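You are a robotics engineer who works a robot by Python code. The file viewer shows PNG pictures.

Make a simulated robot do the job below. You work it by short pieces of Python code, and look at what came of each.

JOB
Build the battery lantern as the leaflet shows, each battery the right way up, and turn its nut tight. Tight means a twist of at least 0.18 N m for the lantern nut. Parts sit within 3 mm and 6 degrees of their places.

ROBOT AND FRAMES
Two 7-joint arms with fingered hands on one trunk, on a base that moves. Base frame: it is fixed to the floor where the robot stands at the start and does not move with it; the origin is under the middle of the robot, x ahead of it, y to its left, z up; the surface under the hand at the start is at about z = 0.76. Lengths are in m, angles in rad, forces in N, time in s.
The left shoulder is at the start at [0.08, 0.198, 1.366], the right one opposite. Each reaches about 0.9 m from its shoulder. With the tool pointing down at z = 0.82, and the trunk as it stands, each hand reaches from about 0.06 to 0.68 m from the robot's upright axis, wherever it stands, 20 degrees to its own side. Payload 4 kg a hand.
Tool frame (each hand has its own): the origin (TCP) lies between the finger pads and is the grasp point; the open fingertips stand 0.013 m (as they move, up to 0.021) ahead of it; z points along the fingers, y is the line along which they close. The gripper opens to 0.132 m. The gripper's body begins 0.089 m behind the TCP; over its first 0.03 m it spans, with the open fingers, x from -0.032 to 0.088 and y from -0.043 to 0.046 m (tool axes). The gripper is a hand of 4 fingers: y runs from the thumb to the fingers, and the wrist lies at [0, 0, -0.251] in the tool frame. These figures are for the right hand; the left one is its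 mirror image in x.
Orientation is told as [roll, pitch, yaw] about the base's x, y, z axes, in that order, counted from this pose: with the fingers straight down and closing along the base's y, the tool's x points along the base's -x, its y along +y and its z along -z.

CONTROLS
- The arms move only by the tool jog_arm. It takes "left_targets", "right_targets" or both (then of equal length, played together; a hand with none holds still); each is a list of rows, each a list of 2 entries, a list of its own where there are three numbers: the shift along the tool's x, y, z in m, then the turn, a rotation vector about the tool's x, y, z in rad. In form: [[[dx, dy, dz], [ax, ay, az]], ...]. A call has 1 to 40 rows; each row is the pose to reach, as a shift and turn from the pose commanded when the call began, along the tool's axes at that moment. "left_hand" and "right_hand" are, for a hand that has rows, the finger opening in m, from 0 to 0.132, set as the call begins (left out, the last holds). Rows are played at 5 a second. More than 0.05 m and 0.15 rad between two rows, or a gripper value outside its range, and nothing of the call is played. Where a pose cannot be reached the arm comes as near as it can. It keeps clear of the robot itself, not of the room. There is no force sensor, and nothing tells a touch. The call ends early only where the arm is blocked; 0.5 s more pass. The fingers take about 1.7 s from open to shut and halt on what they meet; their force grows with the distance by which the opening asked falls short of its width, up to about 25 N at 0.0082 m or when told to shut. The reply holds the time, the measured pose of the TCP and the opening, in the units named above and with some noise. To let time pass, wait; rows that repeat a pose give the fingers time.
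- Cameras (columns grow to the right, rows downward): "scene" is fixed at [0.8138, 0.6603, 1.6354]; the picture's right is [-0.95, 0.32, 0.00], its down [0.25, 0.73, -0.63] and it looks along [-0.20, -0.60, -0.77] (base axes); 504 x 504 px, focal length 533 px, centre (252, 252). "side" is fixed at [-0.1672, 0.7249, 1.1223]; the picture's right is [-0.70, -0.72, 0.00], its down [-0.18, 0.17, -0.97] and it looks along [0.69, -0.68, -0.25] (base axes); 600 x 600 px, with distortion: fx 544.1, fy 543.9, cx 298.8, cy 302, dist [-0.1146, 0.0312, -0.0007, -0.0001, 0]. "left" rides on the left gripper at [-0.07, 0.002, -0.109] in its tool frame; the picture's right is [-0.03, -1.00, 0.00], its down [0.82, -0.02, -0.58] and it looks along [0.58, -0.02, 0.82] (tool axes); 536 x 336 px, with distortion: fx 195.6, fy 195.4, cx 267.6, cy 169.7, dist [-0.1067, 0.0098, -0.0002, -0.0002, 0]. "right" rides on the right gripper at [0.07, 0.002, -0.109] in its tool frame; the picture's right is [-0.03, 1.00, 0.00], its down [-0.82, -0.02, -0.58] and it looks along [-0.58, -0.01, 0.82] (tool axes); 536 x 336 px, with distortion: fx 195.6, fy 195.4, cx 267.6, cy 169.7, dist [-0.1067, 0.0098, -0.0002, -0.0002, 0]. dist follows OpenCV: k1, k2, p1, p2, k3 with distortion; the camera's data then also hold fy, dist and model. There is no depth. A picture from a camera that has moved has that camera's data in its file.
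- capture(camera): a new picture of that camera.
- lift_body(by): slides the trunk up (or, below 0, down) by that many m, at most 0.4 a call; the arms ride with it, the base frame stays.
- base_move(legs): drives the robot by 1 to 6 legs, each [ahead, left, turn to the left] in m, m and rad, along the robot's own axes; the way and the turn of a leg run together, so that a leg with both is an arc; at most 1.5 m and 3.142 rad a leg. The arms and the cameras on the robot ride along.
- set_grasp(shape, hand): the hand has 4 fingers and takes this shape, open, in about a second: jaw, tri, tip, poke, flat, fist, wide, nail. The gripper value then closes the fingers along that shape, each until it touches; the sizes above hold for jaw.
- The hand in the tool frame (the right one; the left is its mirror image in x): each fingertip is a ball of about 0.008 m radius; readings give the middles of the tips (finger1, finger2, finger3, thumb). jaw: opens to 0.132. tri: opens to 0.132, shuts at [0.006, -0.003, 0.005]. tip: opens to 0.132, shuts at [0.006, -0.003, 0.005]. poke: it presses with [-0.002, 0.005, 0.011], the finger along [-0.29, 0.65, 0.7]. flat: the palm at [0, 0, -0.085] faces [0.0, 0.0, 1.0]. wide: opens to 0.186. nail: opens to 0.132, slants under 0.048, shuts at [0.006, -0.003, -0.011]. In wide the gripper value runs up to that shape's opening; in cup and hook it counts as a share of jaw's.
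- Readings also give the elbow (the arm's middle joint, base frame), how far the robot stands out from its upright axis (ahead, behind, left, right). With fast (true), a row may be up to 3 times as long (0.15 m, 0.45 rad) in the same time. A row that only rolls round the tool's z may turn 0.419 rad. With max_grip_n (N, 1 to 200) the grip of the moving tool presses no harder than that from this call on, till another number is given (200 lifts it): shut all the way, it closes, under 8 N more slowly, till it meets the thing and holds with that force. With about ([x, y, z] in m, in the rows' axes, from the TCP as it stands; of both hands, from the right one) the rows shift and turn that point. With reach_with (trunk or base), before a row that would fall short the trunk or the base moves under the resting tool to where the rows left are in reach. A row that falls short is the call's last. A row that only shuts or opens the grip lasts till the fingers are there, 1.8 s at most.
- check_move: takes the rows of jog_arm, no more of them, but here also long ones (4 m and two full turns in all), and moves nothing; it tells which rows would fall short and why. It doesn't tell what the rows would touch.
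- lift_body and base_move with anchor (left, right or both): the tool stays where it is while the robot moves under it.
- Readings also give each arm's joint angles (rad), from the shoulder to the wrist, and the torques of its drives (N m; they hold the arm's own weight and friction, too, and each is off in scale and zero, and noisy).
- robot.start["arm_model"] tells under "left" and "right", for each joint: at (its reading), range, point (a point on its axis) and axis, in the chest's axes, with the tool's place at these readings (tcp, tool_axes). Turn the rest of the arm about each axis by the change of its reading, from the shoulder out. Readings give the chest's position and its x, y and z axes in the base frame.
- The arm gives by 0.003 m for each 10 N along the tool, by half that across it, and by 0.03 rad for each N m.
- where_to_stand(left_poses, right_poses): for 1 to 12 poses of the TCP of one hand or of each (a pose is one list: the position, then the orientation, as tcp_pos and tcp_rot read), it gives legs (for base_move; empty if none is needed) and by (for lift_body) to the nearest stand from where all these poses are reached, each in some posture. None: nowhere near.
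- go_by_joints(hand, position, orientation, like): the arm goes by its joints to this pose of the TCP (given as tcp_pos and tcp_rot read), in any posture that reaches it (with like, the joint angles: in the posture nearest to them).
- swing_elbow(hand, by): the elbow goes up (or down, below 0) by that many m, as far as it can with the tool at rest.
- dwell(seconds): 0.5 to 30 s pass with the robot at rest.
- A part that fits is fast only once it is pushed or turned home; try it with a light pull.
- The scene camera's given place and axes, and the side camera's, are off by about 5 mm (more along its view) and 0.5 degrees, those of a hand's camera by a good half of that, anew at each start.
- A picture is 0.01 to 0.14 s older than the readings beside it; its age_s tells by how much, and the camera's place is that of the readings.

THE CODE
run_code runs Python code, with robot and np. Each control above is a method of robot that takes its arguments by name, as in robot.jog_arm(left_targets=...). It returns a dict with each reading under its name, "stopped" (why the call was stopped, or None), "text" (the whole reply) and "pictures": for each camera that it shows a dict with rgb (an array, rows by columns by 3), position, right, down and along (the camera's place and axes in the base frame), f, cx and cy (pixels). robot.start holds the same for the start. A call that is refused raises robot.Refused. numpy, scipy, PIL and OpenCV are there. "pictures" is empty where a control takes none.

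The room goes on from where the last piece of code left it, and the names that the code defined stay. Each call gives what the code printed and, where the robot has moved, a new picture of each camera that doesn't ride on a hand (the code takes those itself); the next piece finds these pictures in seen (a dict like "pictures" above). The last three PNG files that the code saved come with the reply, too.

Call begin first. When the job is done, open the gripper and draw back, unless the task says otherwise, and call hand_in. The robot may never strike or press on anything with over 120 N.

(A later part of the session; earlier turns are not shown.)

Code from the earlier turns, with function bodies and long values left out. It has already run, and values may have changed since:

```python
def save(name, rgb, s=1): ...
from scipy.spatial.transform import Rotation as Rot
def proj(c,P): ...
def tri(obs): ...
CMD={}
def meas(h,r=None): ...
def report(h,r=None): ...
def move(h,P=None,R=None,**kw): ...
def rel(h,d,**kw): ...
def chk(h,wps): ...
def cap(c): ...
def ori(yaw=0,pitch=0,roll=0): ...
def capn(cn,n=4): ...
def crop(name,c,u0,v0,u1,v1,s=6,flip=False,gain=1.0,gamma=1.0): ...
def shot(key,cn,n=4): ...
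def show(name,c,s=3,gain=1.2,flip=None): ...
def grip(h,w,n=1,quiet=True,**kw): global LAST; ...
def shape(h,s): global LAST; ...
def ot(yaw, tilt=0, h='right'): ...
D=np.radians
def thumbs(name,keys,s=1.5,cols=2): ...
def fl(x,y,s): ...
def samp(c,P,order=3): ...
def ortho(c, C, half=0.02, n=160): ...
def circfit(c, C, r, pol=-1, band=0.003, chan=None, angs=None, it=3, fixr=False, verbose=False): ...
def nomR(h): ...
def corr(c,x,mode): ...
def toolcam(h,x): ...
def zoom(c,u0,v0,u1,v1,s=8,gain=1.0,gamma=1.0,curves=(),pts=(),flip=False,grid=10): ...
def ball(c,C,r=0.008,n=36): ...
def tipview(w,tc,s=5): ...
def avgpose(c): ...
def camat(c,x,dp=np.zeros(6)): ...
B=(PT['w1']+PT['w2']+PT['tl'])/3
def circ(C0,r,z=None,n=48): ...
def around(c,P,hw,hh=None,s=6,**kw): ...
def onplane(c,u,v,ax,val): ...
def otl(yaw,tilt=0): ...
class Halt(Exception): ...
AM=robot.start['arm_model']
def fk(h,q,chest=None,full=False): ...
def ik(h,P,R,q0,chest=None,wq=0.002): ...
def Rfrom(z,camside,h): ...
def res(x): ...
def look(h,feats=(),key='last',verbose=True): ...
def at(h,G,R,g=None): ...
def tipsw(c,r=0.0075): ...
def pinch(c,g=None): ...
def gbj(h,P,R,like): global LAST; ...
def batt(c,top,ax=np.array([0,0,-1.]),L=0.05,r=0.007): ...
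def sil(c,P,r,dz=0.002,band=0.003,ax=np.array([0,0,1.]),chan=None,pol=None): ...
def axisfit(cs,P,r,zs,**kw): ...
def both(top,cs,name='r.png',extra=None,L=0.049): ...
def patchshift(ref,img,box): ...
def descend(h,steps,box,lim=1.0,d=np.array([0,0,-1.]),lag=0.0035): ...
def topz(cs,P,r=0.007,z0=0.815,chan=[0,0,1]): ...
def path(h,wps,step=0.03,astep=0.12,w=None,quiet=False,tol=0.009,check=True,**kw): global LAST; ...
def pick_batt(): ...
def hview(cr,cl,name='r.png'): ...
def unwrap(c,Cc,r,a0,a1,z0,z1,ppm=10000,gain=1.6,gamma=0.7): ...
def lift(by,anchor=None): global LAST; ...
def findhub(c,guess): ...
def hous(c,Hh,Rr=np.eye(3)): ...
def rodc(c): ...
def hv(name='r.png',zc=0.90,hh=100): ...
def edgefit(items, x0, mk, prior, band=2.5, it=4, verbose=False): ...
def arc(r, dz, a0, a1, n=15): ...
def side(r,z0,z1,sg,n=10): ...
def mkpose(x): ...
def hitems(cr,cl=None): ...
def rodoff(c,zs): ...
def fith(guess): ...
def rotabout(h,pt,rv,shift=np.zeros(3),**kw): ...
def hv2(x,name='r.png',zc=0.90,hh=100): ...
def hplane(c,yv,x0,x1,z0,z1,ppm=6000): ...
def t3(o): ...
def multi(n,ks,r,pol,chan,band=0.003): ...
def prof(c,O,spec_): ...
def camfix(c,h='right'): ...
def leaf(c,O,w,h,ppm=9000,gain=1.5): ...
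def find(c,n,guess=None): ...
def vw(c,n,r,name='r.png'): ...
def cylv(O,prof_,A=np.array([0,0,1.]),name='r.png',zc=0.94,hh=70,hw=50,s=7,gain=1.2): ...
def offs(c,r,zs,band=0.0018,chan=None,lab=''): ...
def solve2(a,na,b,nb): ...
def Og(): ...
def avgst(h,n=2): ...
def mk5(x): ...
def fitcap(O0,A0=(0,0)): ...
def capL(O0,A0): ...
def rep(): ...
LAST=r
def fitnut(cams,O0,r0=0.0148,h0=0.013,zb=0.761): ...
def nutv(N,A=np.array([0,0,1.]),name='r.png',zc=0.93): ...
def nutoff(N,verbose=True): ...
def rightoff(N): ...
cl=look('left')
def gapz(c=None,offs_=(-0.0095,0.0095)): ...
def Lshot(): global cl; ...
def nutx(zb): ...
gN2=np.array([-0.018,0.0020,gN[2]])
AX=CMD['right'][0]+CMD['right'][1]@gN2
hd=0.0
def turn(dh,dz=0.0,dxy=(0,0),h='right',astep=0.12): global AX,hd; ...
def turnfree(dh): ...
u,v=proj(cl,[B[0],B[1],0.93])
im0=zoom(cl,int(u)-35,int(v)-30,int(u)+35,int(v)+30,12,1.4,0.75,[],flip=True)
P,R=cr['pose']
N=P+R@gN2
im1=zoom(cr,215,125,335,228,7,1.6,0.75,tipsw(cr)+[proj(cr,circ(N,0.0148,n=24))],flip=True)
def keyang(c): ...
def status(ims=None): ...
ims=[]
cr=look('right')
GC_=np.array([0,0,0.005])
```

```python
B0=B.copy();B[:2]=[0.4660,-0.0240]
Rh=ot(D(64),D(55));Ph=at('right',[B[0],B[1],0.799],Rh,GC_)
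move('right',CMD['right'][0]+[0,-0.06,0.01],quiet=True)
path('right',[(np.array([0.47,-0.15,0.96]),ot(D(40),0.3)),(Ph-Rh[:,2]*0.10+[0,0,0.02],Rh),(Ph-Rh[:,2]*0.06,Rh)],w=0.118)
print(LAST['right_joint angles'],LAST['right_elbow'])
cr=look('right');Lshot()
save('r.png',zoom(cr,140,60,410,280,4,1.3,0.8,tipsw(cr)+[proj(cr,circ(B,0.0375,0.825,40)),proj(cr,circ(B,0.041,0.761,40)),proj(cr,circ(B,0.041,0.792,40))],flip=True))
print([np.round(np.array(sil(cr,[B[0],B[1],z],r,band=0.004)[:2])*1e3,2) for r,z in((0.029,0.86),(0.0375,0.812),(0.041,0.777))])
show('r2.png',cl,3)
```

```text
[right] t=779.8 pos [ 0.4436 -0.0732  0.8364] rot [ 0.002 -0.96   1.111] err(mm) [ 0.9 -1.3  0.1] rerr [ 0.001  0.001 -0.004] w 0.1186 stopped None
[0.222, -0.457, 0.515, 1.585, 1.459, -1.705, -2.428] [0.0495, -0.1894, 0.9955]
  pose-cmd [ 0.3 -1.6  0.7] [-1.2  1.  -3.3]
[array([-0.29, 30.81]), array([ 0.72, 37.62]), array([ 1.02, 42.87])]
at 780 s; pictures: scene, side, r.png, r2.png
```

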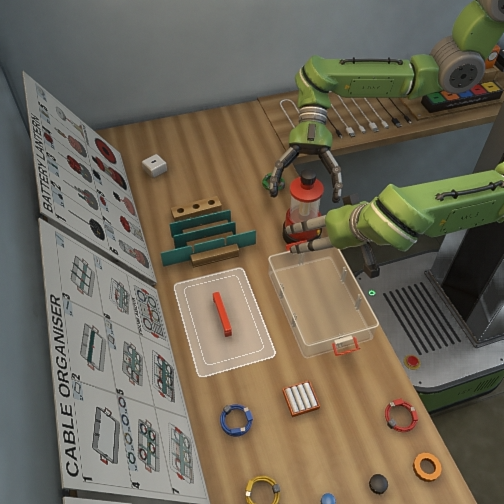

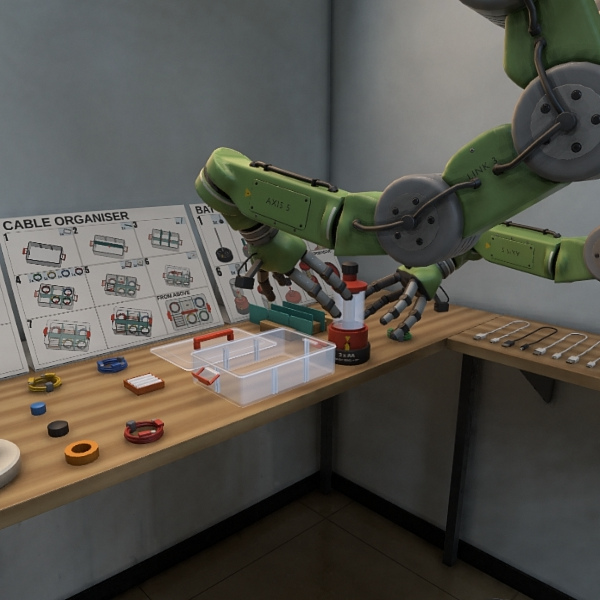

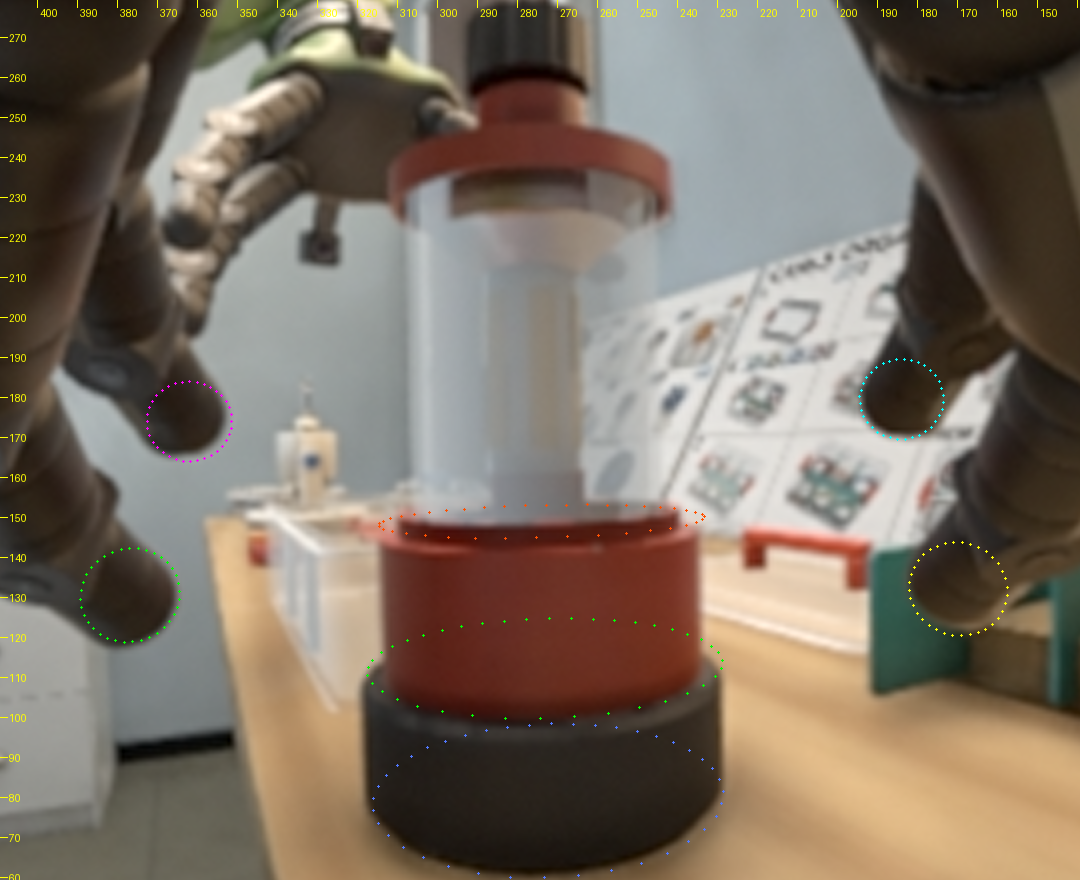

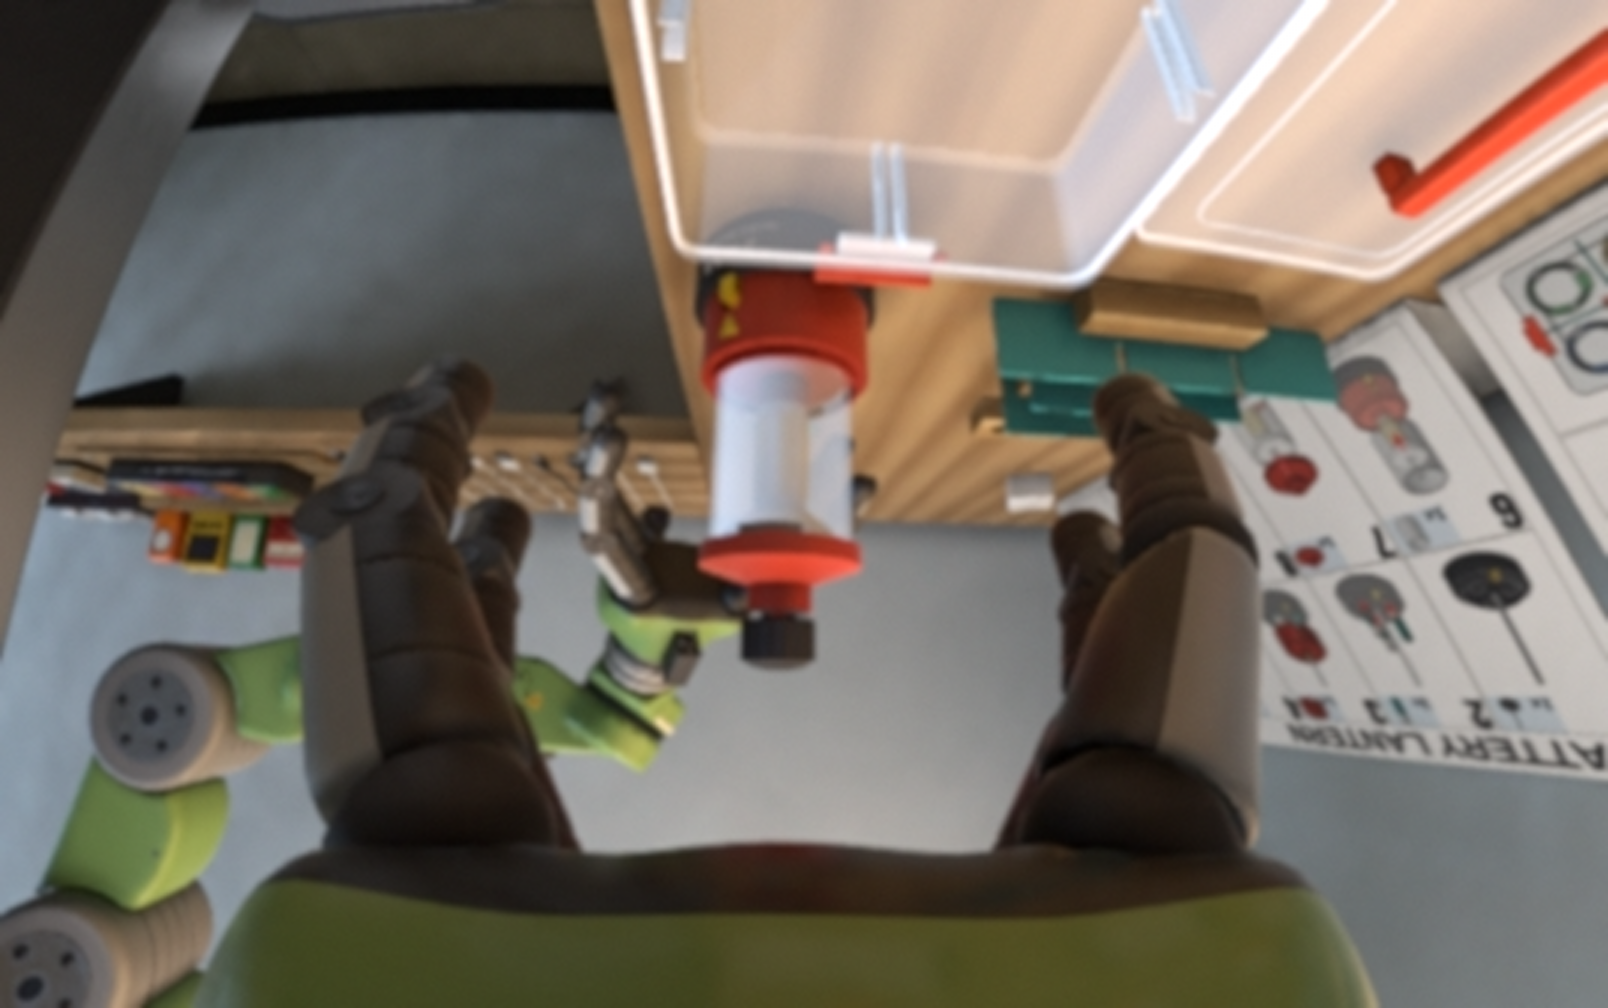

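```python
Ph=at('right',[B[0]-0.0005,B[1]+0.001,0.7975],Rh,GC_)
move('right',Ph,Rh,step=0.012)
cr=look('right')
s=[sil(cr,[B[0],B[1],z],r,band=0.004) for r,z in((0.0375,0.812),(0.041,0.777))];print([np.round(np.array(q[:2])*1e3,2) for q in s],pinch(cr,GC_))
grip('right',0.085,3,quiet=False,max_grip_n=4)
grip('right',0.05,5,quiet=False,max_grip_n=5)
grip('right',0.05,3,quiet=False,max_grip_n=12)
cr=look('right');Lshot()
save('r.png',zoom(cr,130,60,420,300,4,1.3,0.8,tipsw(cr)+[proj(cr,circ(B,0.0375,0.825,40)),proj(cr,circ(B,0.041,0.761,40)),proj(cr,circ(B,0.041,0.790,40))],flip=True))
u,v=proj(cl,[B[0],B[1],0.85])
save('r2.png',zoom(cl,int(u)-80,int(v)-85,int(u)+80,int(v)+95,5,1.2,0.8,[proj(cl,circ(B,0.0375,0.825,40)),proj(cl,circ(B,0.033,0.9047,40))],flip=True))
```

```text
[right] t=781.8 pos [ 0.4638 -0.0278  0.7991] rot [ 0.005 -0.957  1.111] err(mm) [ 0.1 -1.1 -1.3] rerr [-0.001  0.004 -0.002] w 0.1186 stopped None
  pose-cmd [-1.  -0.9 -0.4] [-1.9  1.6 -3.7]
[array([ 0.95, 38.2 ]), array([ 1.3 , 43.96])] [ 0.4645 -0.0239  0.7971]
right w 0.085 [[0.0181, 0.05, 0.0059], [-0.0178, 0.05, 0.0053], [-0.0185, -0.0503, 0.0052], [0.0191, -0.0503, 0.0059]] None
right w 0.0731 [[0.0182, 0.0448, 0.0049], [-0.0181, 0.043, 0.0051], [-0.0177, -0.0434, 0.0049], [0.0191, -0.0465, 0.0045]] None
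right w 0.0715 [[0.0182, 0.0448, 0.0049], [-0.0181, 0.0412, 0.0048], [-0.0182, -0.0418, 0.0042], [0.0192, -0.0446, 0.0058]] None
  pose-cmd [-1.  -0.5 -0.3] [-1.9  2.7 -3.1]
at 787 s; pictures: scene, side, r.png, r2.png
```

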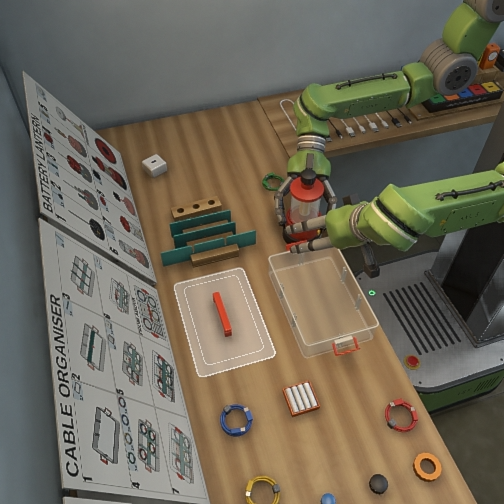

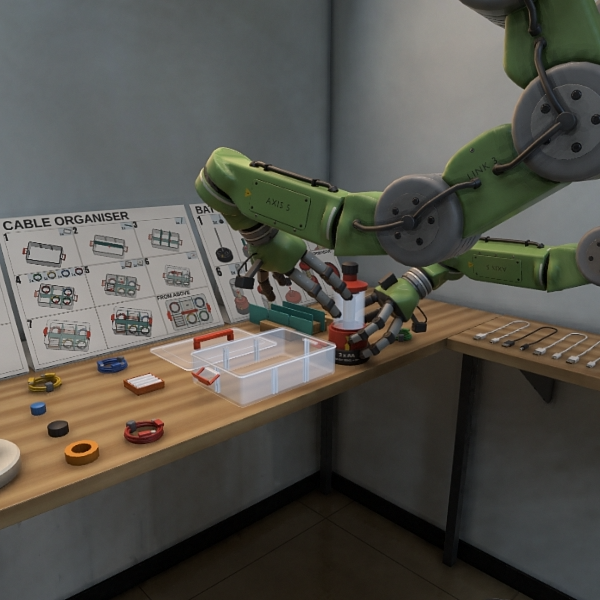

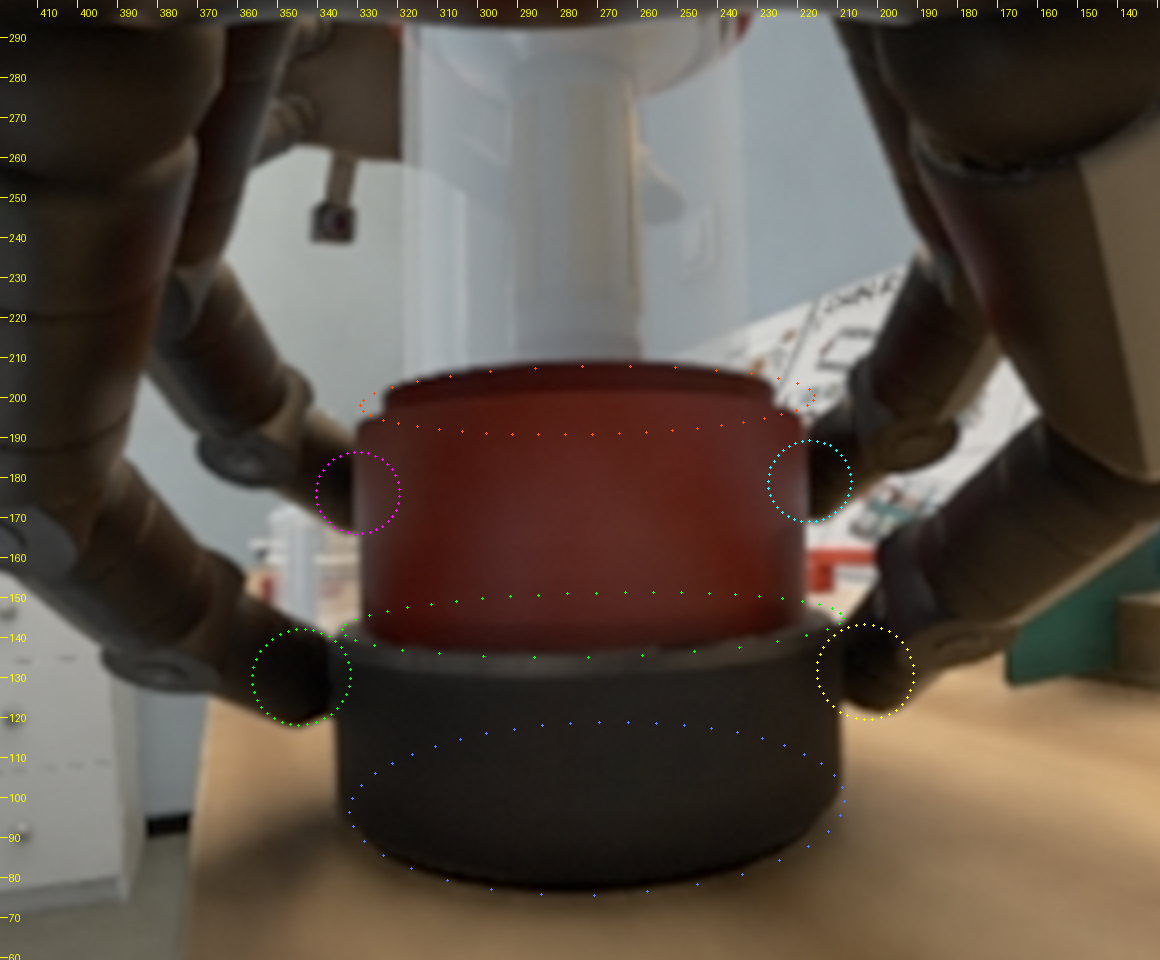

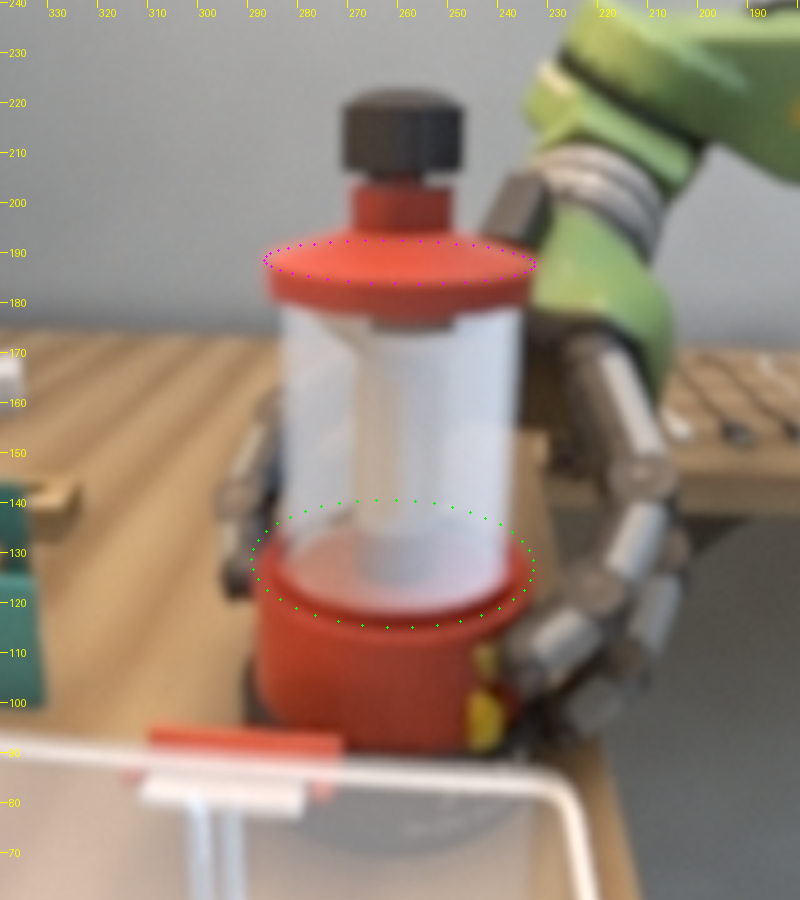

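```python
def axpt(): return CMD['right'][0]+CMD['right'][1]@GC_
rotabout('right',axpt(),[0,0,D(26)],shift=np.array([-0.001,-0.0005,0]),astep=0.05,step=0.01)
Lshot();print('key',keyang(cl),LAST['right_joint angles'])
grip('right',0.10,4,quiet=False)
rotabout('right',axpt(),[0,0,D(-26)],astep=0.1,step=0.02)
grip('right',0.085,2,quiet=True,max_grip_n=4)
grip('right',0.05,4,quiet=False,max_grip_n=5)
grip('right',0.05,3,quiet=False,max_grip_n=12)
rotabout('right',axpt(),[0,0,D(25)],shift=np.array([-0.001,-0.0005,0]),astep=0.05,step=0.01)
cr=look('right');Lshot()
s=[sil(cl,[B[0],B[1],z],r,band=0.005) for r,z in((0.0148,0.934),(0.033,0.902),(0.029,0.86))];print([np.round(np.array(q[:2])*1e3,2) for q in s],'gap',gapz(),pinch(cr,GC_))
u,v=proj(cl,[B[0],B[1],0.85])
save('r2.png',zoom(cl,int(u)-80,int(v)-85,int(u)+80,int(v)+95,5,1.2,0.8,[proj(cl,circ(B,0.0375,0.825,40)),proj(cl,circ(B,0.033,0.9047,40))],flip=True))
save('r.png',zoom(cr,130,60,420,300,4,1.3,0.8,tipsw(cr)+[proj(cr,circ(B,0.0375,0.825,40)),proj(cr,circ(B,0.041,0.761,40)),proj(cr,circ(B,0.041,0.790,40))],flip=True))
```

```text
[right] t=788.8 pos [ 0.4643 -0.0287  0.7997] rot [ 0.004 -0.958  1.563] err(mm) [-0.2 -1.1 -0.7] rerr [-0.002  0.002 -0.005] w 0.0694 stopped None
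key 157.2 [0.098, -0.061, 0.412, 1.164, 1.6, -1.974, -2.594]
right w 0.099 [[0.0184, 0.0574, 0.0051], [-0.0186, 0.0574, 0.006], [-0.0187, -0.0586, 0.0048], [0.0179, -0.058, 0.0048]] None
[right] t=792.5 pos [ 0.4628 -0.0279  0.8009] rot [-0.008 -0.957  1.125] err(mm) [ 0.1 -0.7  0.5] rerr [-0.005 -0.003  0.001] w 0.0991 stopped None
right w 0.0721 [[0.0176, 0.0462, 0.0048], [-0.0175, 0.04, 0.0049], [-0.018, -0.0408, 0.0042], [0.018, -0.0464, 0.0049]] None
right w 0.071 [[0.0186, 0.045, 0.0052], [-0.0175, 0.04, 0.0049], [-0.0184, -0.0402, 0.0048], [0.018, -0.0464, 0.0049]] None
[right] t=798.4 pos [ 0.4638 -0.0295  0.8022] rot [-0.004 -0.958  1.558] err(mm) [ 0.4 -1.4  1.8] rerr [-0.002 -0.002  0.001] w 0.0703 stopped None
  pose-cmd [ 0.6 -1.2  1.2] [-2.3 -1.5  1.8]
[array([-1.84, 14.46]), array([-2.74, 32.76]), array([-2.41, 29.2 ])] gap [0.9256 0.926 ] [ 0.4641 -0.0252  0.7987]
at 799 s; pictures: scene, side, r2.png, r.png
```

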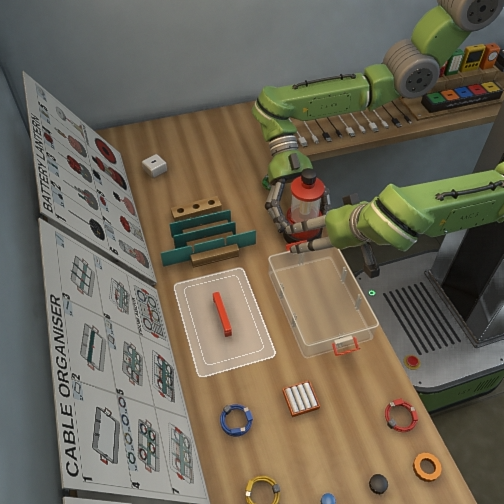

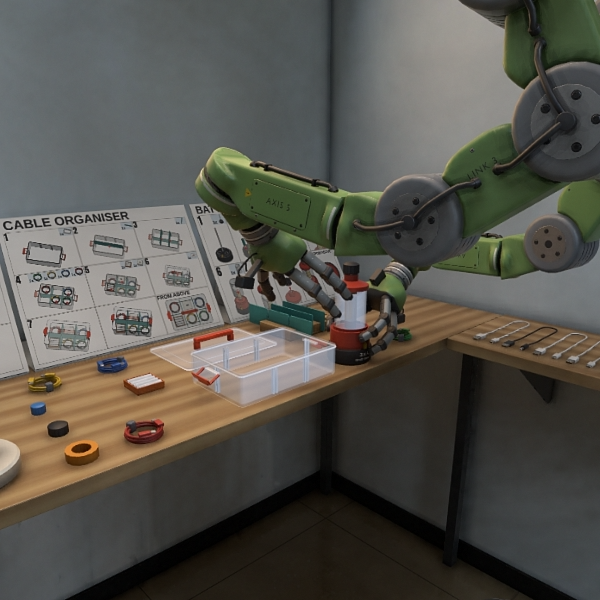

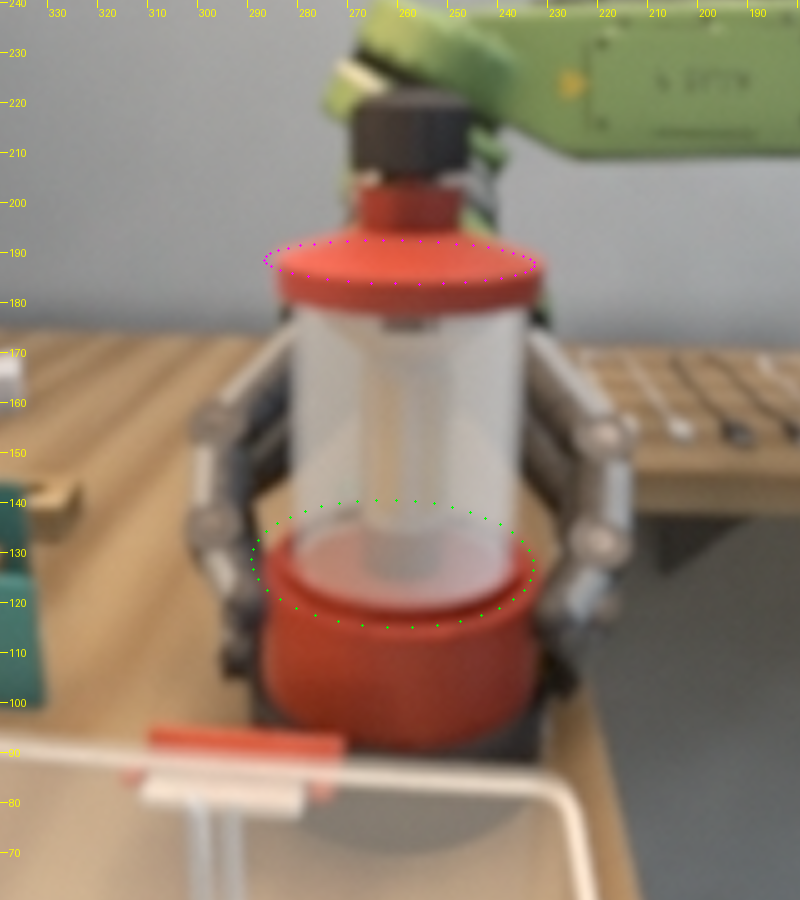

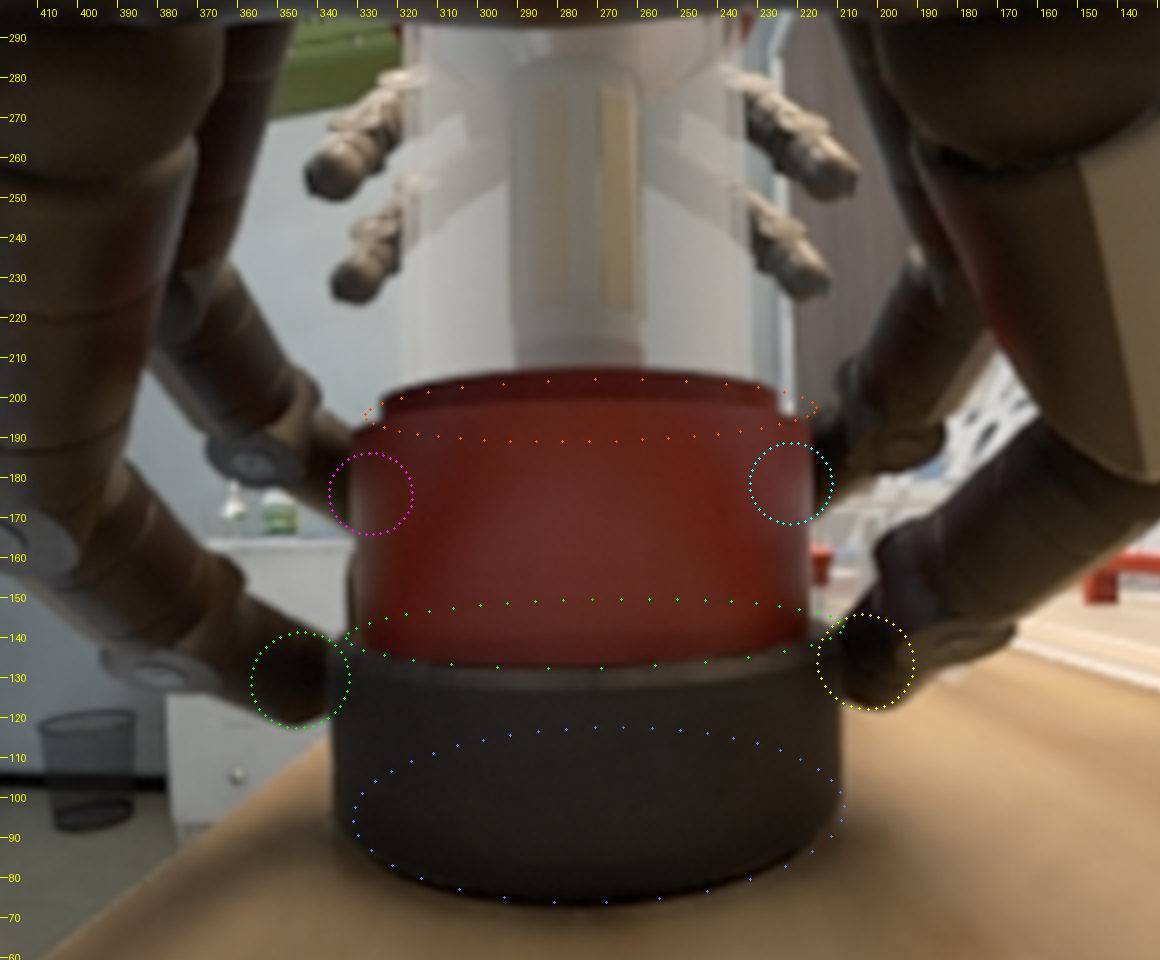

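```python
B[:2]=[0.4636,-0.0258]
Rl=otl(0,0);Pl=at('left',[B[0],B[1],0.941+0.02],Rl,GC_)
wl=[(CMD['left'][0]+[0,0.02,0.06],None),(np.array([0.47,0.08,0.985]),otl(D(-35),0.25)),(Pl+[0,0,0.015],Rl),(Pl,Rl)]
r=chk('left',wl)
path('left',wl,w=0.04)
print(LAST['left_joint angles'])
cl=look('left')
def nutL(O0,zt=0.941):
    def mk(x): return (np.array([x[0],x[1],zt]),np.array([0,0,1.]))
    x=edgefit([(cl,arc(0.0146,-0.001,70,290,25),None)],O0[:2],mk,np.array([.003,.003]),band=3,verbose=True);return np.array([x[0],x[1],zt])
N=nutL(B);print(N,pinch(cl,GC_))
save('r.png',zoom(cl,190,70,340,210,6,1.3,0.8,tipsw(cl)+[proj(cl,circ(N,0.0146,n=24)),proj(cl,circ(N,0.033,0.9047,40))],flip=True))
```

```text
every row is in reach
left fingertips at the last pose, as now bent (base frame): [[0.447, -0.1, 0.962], [0.483, -0.1, 0.963], [0.482, 0.048, 0.963], [0.446, 0.048, 0.963]]
[left] t=803.1 pos [ 0.4662 -0.0256  0.9697] rot [-0.006  0.005 -3.141] err(mm) [2.6 0.2 3.7] rerr [ 0.006 -0.005  0.001] w 0.0403 stopped None
[-0.532, -0.176, 1.621, 0.438, 0.906, -2.405, -0.126]
  pose-cmd [2.  0.5 2.7] [ 4.5 -5.   1.2]
   res [(0.07, 25)]
[ 0.4662 -0.0249  0.941 ] [ 0.4656 -0.0253  0.9637]
at 804 s; pictures: scene, side, r.png
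```

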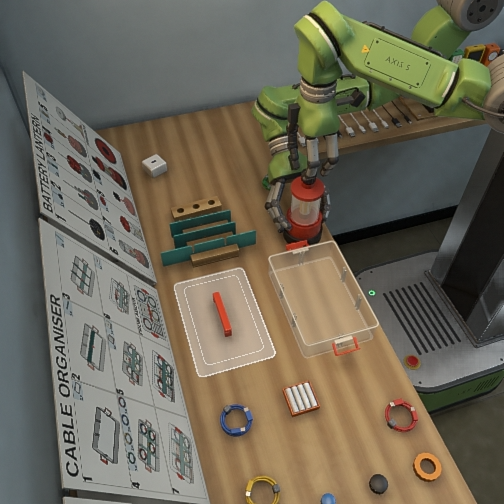

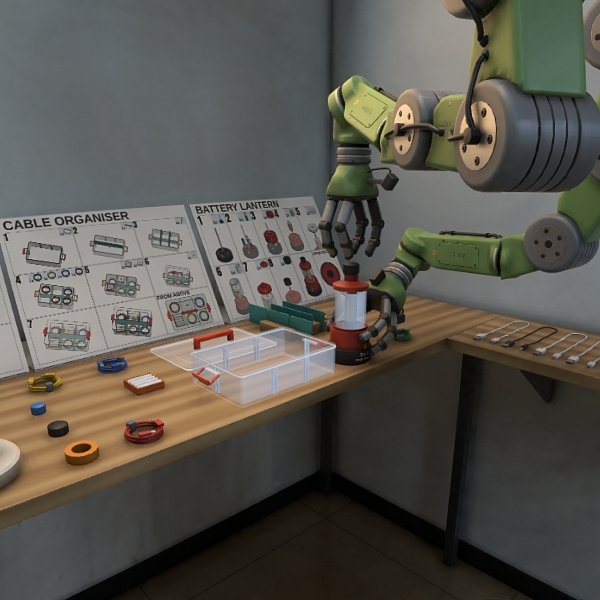

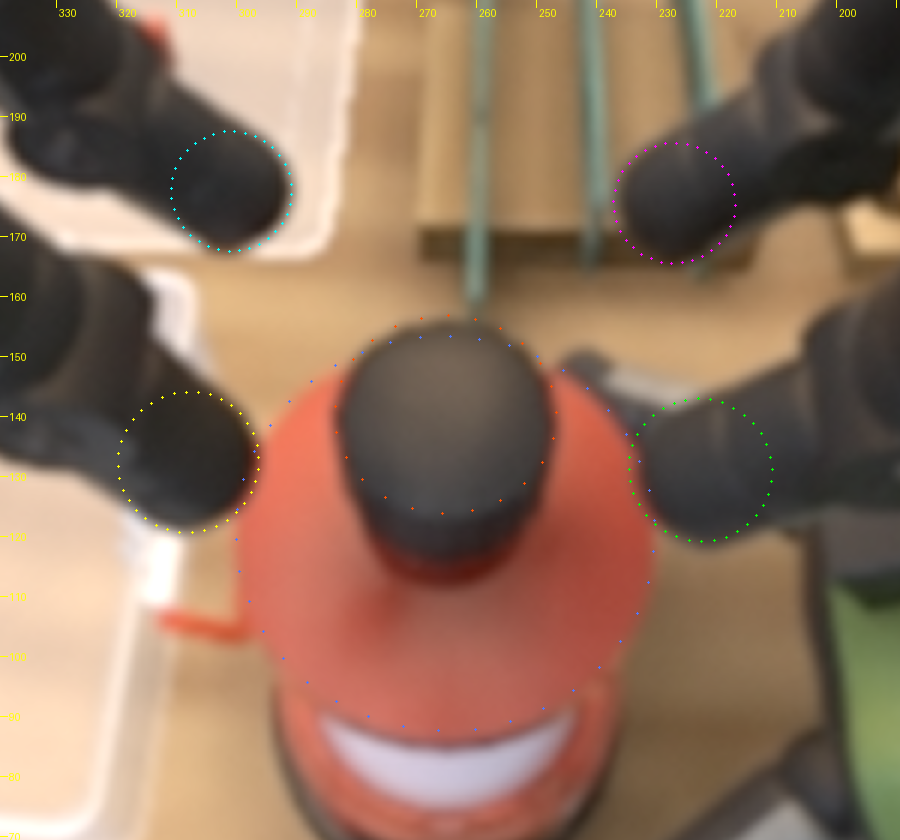

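```python
gN2=GC_.copy();AX=CMD['left'][0]+CMD['left'][1]@gN2;hd=0.0
def turnL(dh,dz=0.0,dxy=(0,0),astep=0.14): turn(dh,dz,dxy,'left',astep)
def toolnut(zt=0.9405):
    global cl
    cl=look('left',verbose=False);P,R=cl['pose'];N=nutL(P+R@gN2,zt);d=R.T@(N-P);print('hd',hd,'nut in tool mm',np.round(d*1e3,1),'world',N.round(4),'tip z',(P+R@gN2)[2].round(4),'j',LAST['left_joint angles']);return N,d
toolnut()
turnL(0,-0.024);N0,d0=toolnut()
turnL(90);N1,d1=toolnut()
save('r.png',zoom(cl,190,90,340,220,6,1.3,0.8,tipsw(cl)+[proj(cl,circ(N1,0.0146,n=24)),proj(cl,circ(N1,0.033,0.9047,40))],flip=True))
```

```text
res [(0.07, 25)]
hd 0.0 nut in tool mm [ 0.8 -0.3 28.2] world [ 0.4665 -0.0249  0.9405] tip z 0.9637 j [-0.532, -0.176, 1.621, 0.438, 0.906, -2.405, -0.126]
   res [(0.21, 23)]
hd 0.0 nut in tool mm [2.1 0.5 3.9] world [ 0.4667 -0.025   0.9405] tip z 0.9394 j [-0.531, -0.201, 1.566, 0.483, 0.859, -2.339, -0.175]
   res [(0.14, 25)]
hd 90.0 nut in tool mm [ 2.8 -0.6  3.1] world [ 0.4643 -0.0229  0.9405] tip z 0.9386 j [-0.531, -0.204, 1.684, 0.297, 0.784, -2.22, 1.325]
at 808 s; pictures: scene, side, r.png
```

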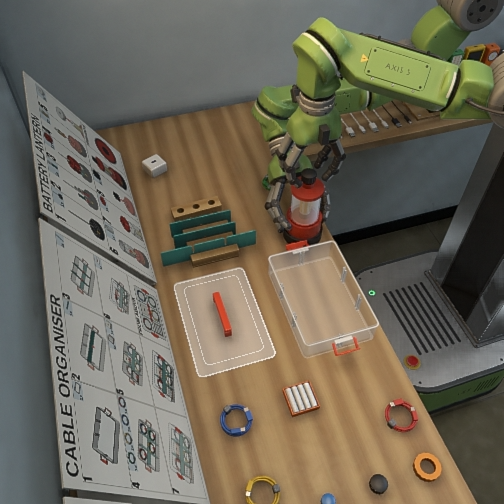

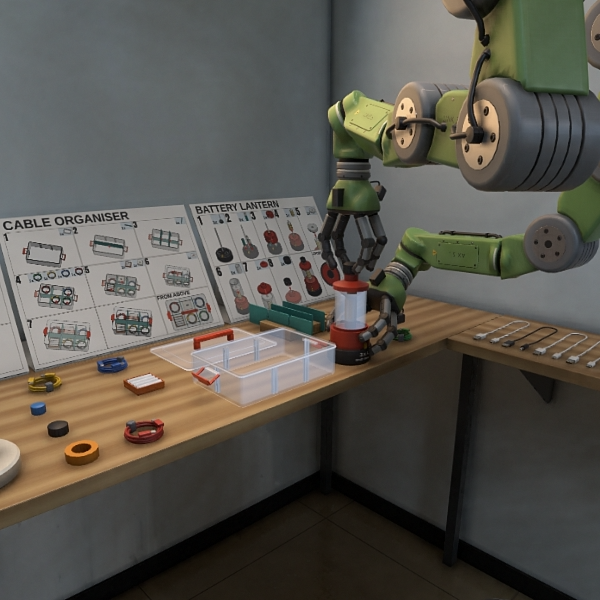

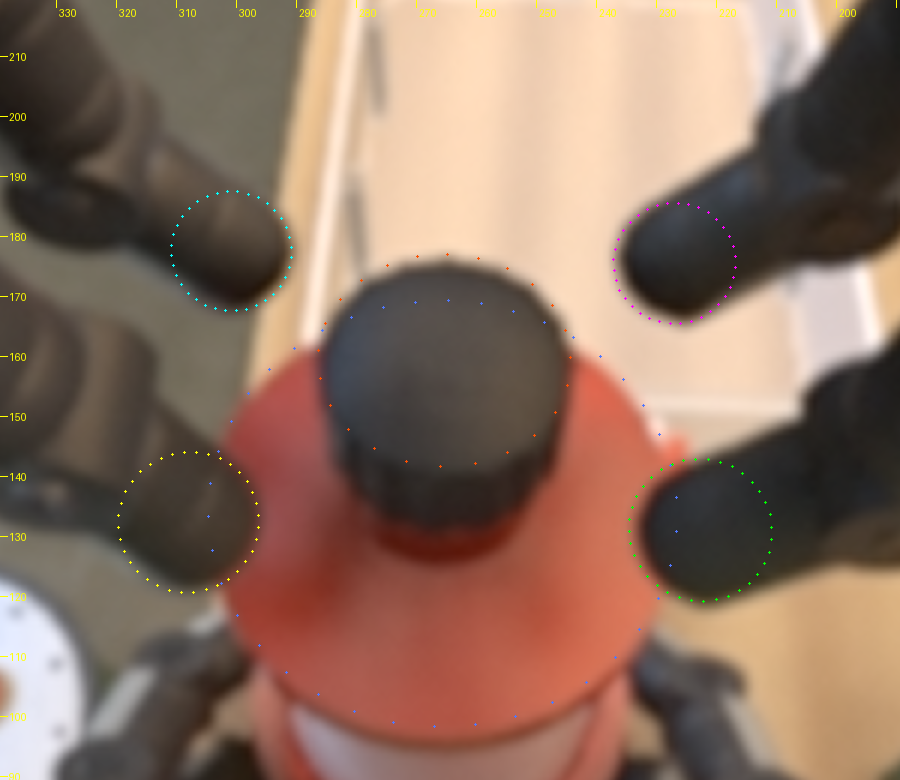

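```python
turnL(70,-0.004,(-0.0005,-0.0004));N1,d1=toolnut(0.9435)
grip('left',0.02,3,quiet=False,max_grip_n=4)
grip('left',0.0,5,quiet=False,max_grip_n=5)
grip('left',0.0,3,quiet=False,max_grip_n=10)
cl=look('left')
save('r.png',zoom(cl,210,105,320,205,8,1.6,0.75,tipsw(cl)+[proj(cl,circ(N1,0.0146,n=24))],flip=True))
print(LAST['left_joint torques'],LAST['right_joint torques'])
```

```text
res [(0.01, 25)]
hd 160.0 nut in tool mm [ 0.4  1.5 -3.9] world [ 0.4636 -0.0252  0.9435] tip z 0.9346 j [-0.532, -0.201, 1.684, 0.279, 0.771, -2.201, 2.536]
left w 0.0212 [[-0.0181, 0.0176, 0.0049], [0.0184, 0.0176, 0.0049], [0.0183, -0.0183, 0.0049], [-0.018, -0.0184, 0.0051]] None
left w 0.0001 [[-0.0186, 0.0099, 0.004], [0.0184, 0.0088, 0.0066], [0.0185, -0.0107, 0.0046], [-0.0197, -0.0051, 0.0057]] None
left w 0.0001 [[-0.0186, 0.0099, 0.004], [0.0181, 0.0083, 0.0044], [0.0181, -0.0093, 0.0048], [-0.0198, -0.0043, 0.0053]] None
  pose-cmd [ 0.1 -0.8  0.7] [5.9 0.4 1.5]
[-0.01, 14.96, 18.48, 4.68, 0.1, 0.09, -0.01] [-0.16, 8.73, 9.98, 6.1, 1.06, 0.55, -0.28]
at 817 s; pictures: scene, side, r.png
```

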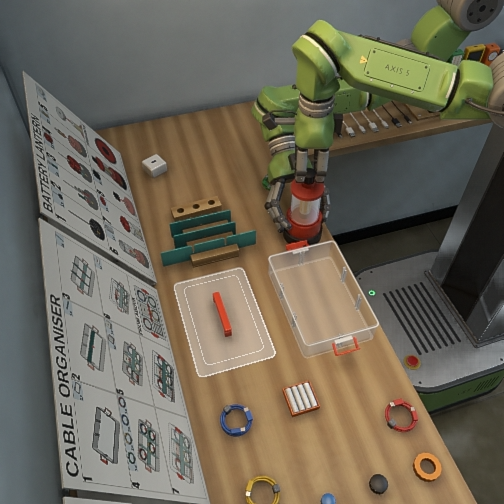

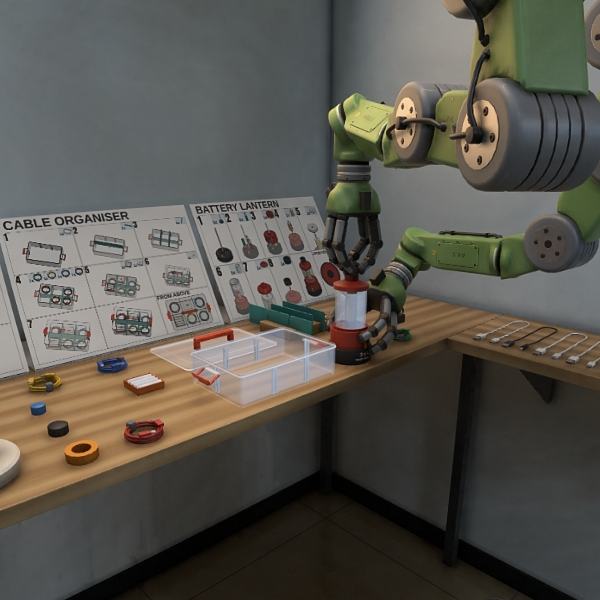

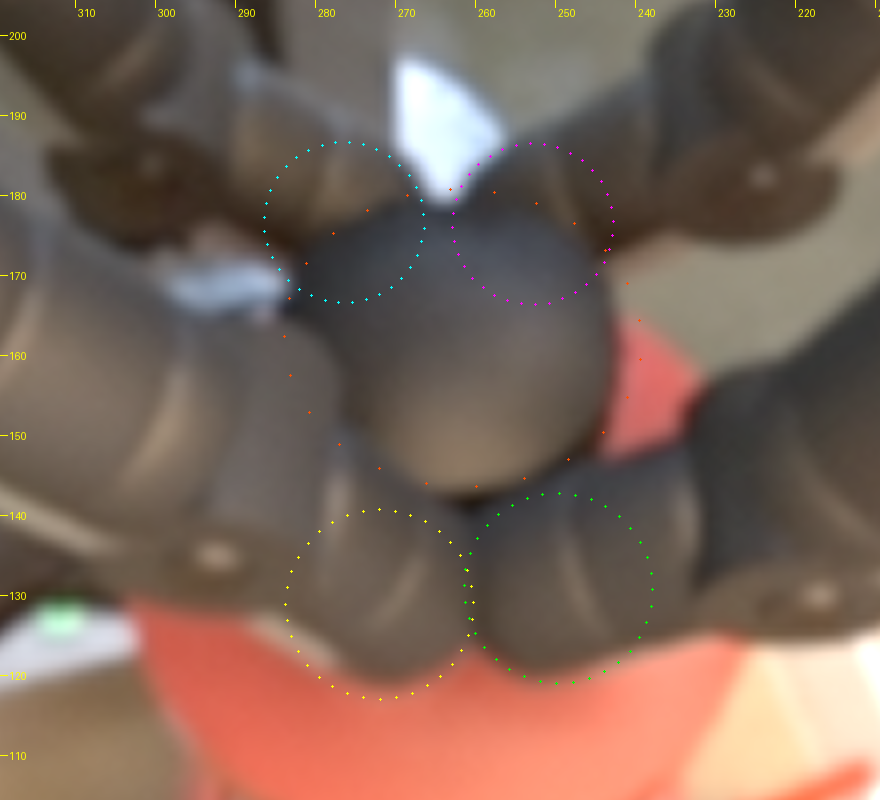

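```python
grip('left',0.046,4,quiet=True,max_grip_n=8)
gN2=np.array([-0.018,-0.0015,0.005]);turnL(0,0.0005)
N1,d1=toolnut(0.9435)
def closeL(f=8):
    global gN2,AX
    grip('left',0.0,5,quiet=True,max_grip_n=5);r=grip('left',0.0,2,quiet=True,max_grip_n=f)
    t=np.array(r['left_fingertips']);m=(t[0]+t[3])/2;print('tips',t[[0,3]].round(4).tolist(),'mid',m.round(4));return m
def wrench(h,dtq,q):
    P,R,pts=fk(h,q,full=True);m=AM[h];Rr=np.eye(3);axs=[]
    for i in range(7):
        a=np.array(m['axis'][i]);a=a/np.linalg.norm(a);axs.append(Rr@a);Rr=Rr@Rot.from_rotvec(a*(q[i]-m['at'][i])).as_matrix()
    return P,R,pts,np.array(axs)
def stL():
    P,tq=avgst('left',1);Pm,Rm=meas('left');rz=Rot.from_matrix(Rm@CMD['left'][1].T).as_rotvec();t=np.array(LAST['left_fingertips'])
    print(round(hd),'z',round(AX[2],4),'lag',np.round((P-CMD['left'][0])*1e3,1),'rz',rz[2].round(3),'L',np.round(tq,2),'R',np.round(LAST['right_joint torques'],2)[[0,4,5,6]],'j7',LAST['left_joint angles'][6],np.round(t[[0,3],:2].ravel()*1e3,1));return tq
tqfree=stL()
m=closeL(8);stL()
gN2=np.array([-0.018,(m[1]+gN2[1])/2,0.005])
ims=[]
def nutim():
    c=capn('left',2);return zoom(c,236,100,300,160,5,2.2,0.7,[],flip=True)
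ims.append(nutim())
for k in range(9):
    turnL(-35,-35/360*0.001);tq=stL();ims.append(nutim())
    if abs(tq[6]-tqfree[6])>0.12: break
while len(ims)<10: ims.append(ims[-1]*0)
save('r.png',np.vstack([np.hstack(ims[:5]),np.hstack(ims[5:10])]))
```

```text
res [(0.08, 23)]
hd 160.0 nut in tool mm [-18.4  -1.2  -3.5] world [ 0.4643 -0.0249  0.9435] tip z 0.935 j [-0.534, -0.323, 1.684, 0.456, 0.822, -2.281, 2.587]
160 z 0.9335 lag [0.7 1.2 2.6] rz 0.003 L [-0.06 13.15 17.59  4.33  0.05  0.03 -0.02] R [-0.15  0.96  0.76 -0.2 ] j7 2.587 [-17.6  30.9 -17.5 -30.6]
tips [[-0.0175, 0.0195, 0.0051], [-0.0177, -0.022, 0.0052]] mid [-0.0176 -0.0012  0.0052]
160 z 0.9335 lag [0.7 1.3 2.3] rz 0.001 L [-0.02 13.59 18.5   4.52  0.07  0.07  0.01] R [-0.22  1.08  0.65 -0.25] j7 2.587 [-17.5  19.5 -17.7 -22. ]
125 z 0.9334 lag [ 0.3 -0.4  2.1] rz 0.003 L [-0.32 12.5  16.8   3.98  0.39  0.15 -0.03] R [-0.52  1.1   0.56 -0.26] j7 1.993 [-17.9  18.2 -17.7 -22. ]
90 z 0.9333 lag [1.1 1.3 2.1] rz 0.007 L [-0.1  14.13 17.89  4.36  0.08  0.07 -0.01] R [-0.48  1.12  0.47 -0.26] j7 1.408 [-17.9  18.2 -18.6 -21.7]
55 z 0.9332 lag [0.9 1.3 2.6] rz 0.003 L [-0.03 14.81 18.04  4.34  0.08 -0.07 -0.03] R [-0.19  1.06  0.58 -0.25] j7 0.833 [-17.9  18.2 -18.6 -21.7]
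20 z 0.9331 lag [ 1.8 -0.1  2.5] rz 0.002 L [-0.04 16.06 17.87  4.19  0.1   0.01 -0.01] R [-0.33  0.92  0.53 -0.29] j7 0.274 [-17.9  18.2 -18.6 -21.7]
-15 z 0.933 lag [0.9 0.2 1.7] rz 0.004 L [ 0.   16.59 18.07  4.35  0.05 -0.02 -0.04] R [-0.31  0.95  0.39 -0.26] j7 -0.265 [-17.9  18.2 -18.6 -21.7]
-50 z 0.9329 lag [ 1.3 -0.6  1.9] rz -0.001 L [-0.03 16.45 17.61  4.31  0.07 -0.03 -0.02] R [-0.11  1.05  0.64 -0.36] j7 -0.815 [-17.8  17.9 -18.6 -21.7]
-85 z 0.9328 lag [1.7 0.5 1.8] rz 0.005 L [-0.14 15.41 16.76  3.89  0.06 -0.02 -0.04] R [-0.17  1.03  0.67 -0.36] j7 -1.4 [-18.   18.2 -19.1 -21. ]
-120 z 0.9327 lag [ 2.4 -0.3  0.9] rz 0.006 L [ 0.17 16.03 17.98  4.45 -0.08 -0.1  -0.03] R [-0.19  0.89  0.33 -0.3 ] j7 -2.014 [-18.   18.2 -19.1 -21. ]
-155 z 0.9326 lag [0.9 0.7 1.1] rz 0.007 L [-0.2  14.48 16.94  4.1   0.11  0.07 -0.03] R [-0.23  1.05  0.58 -0.29] j7 -2.566 [-18.   18.2 -18.  -20.8]
at 842 s; pictures: scene, side, r.png
```

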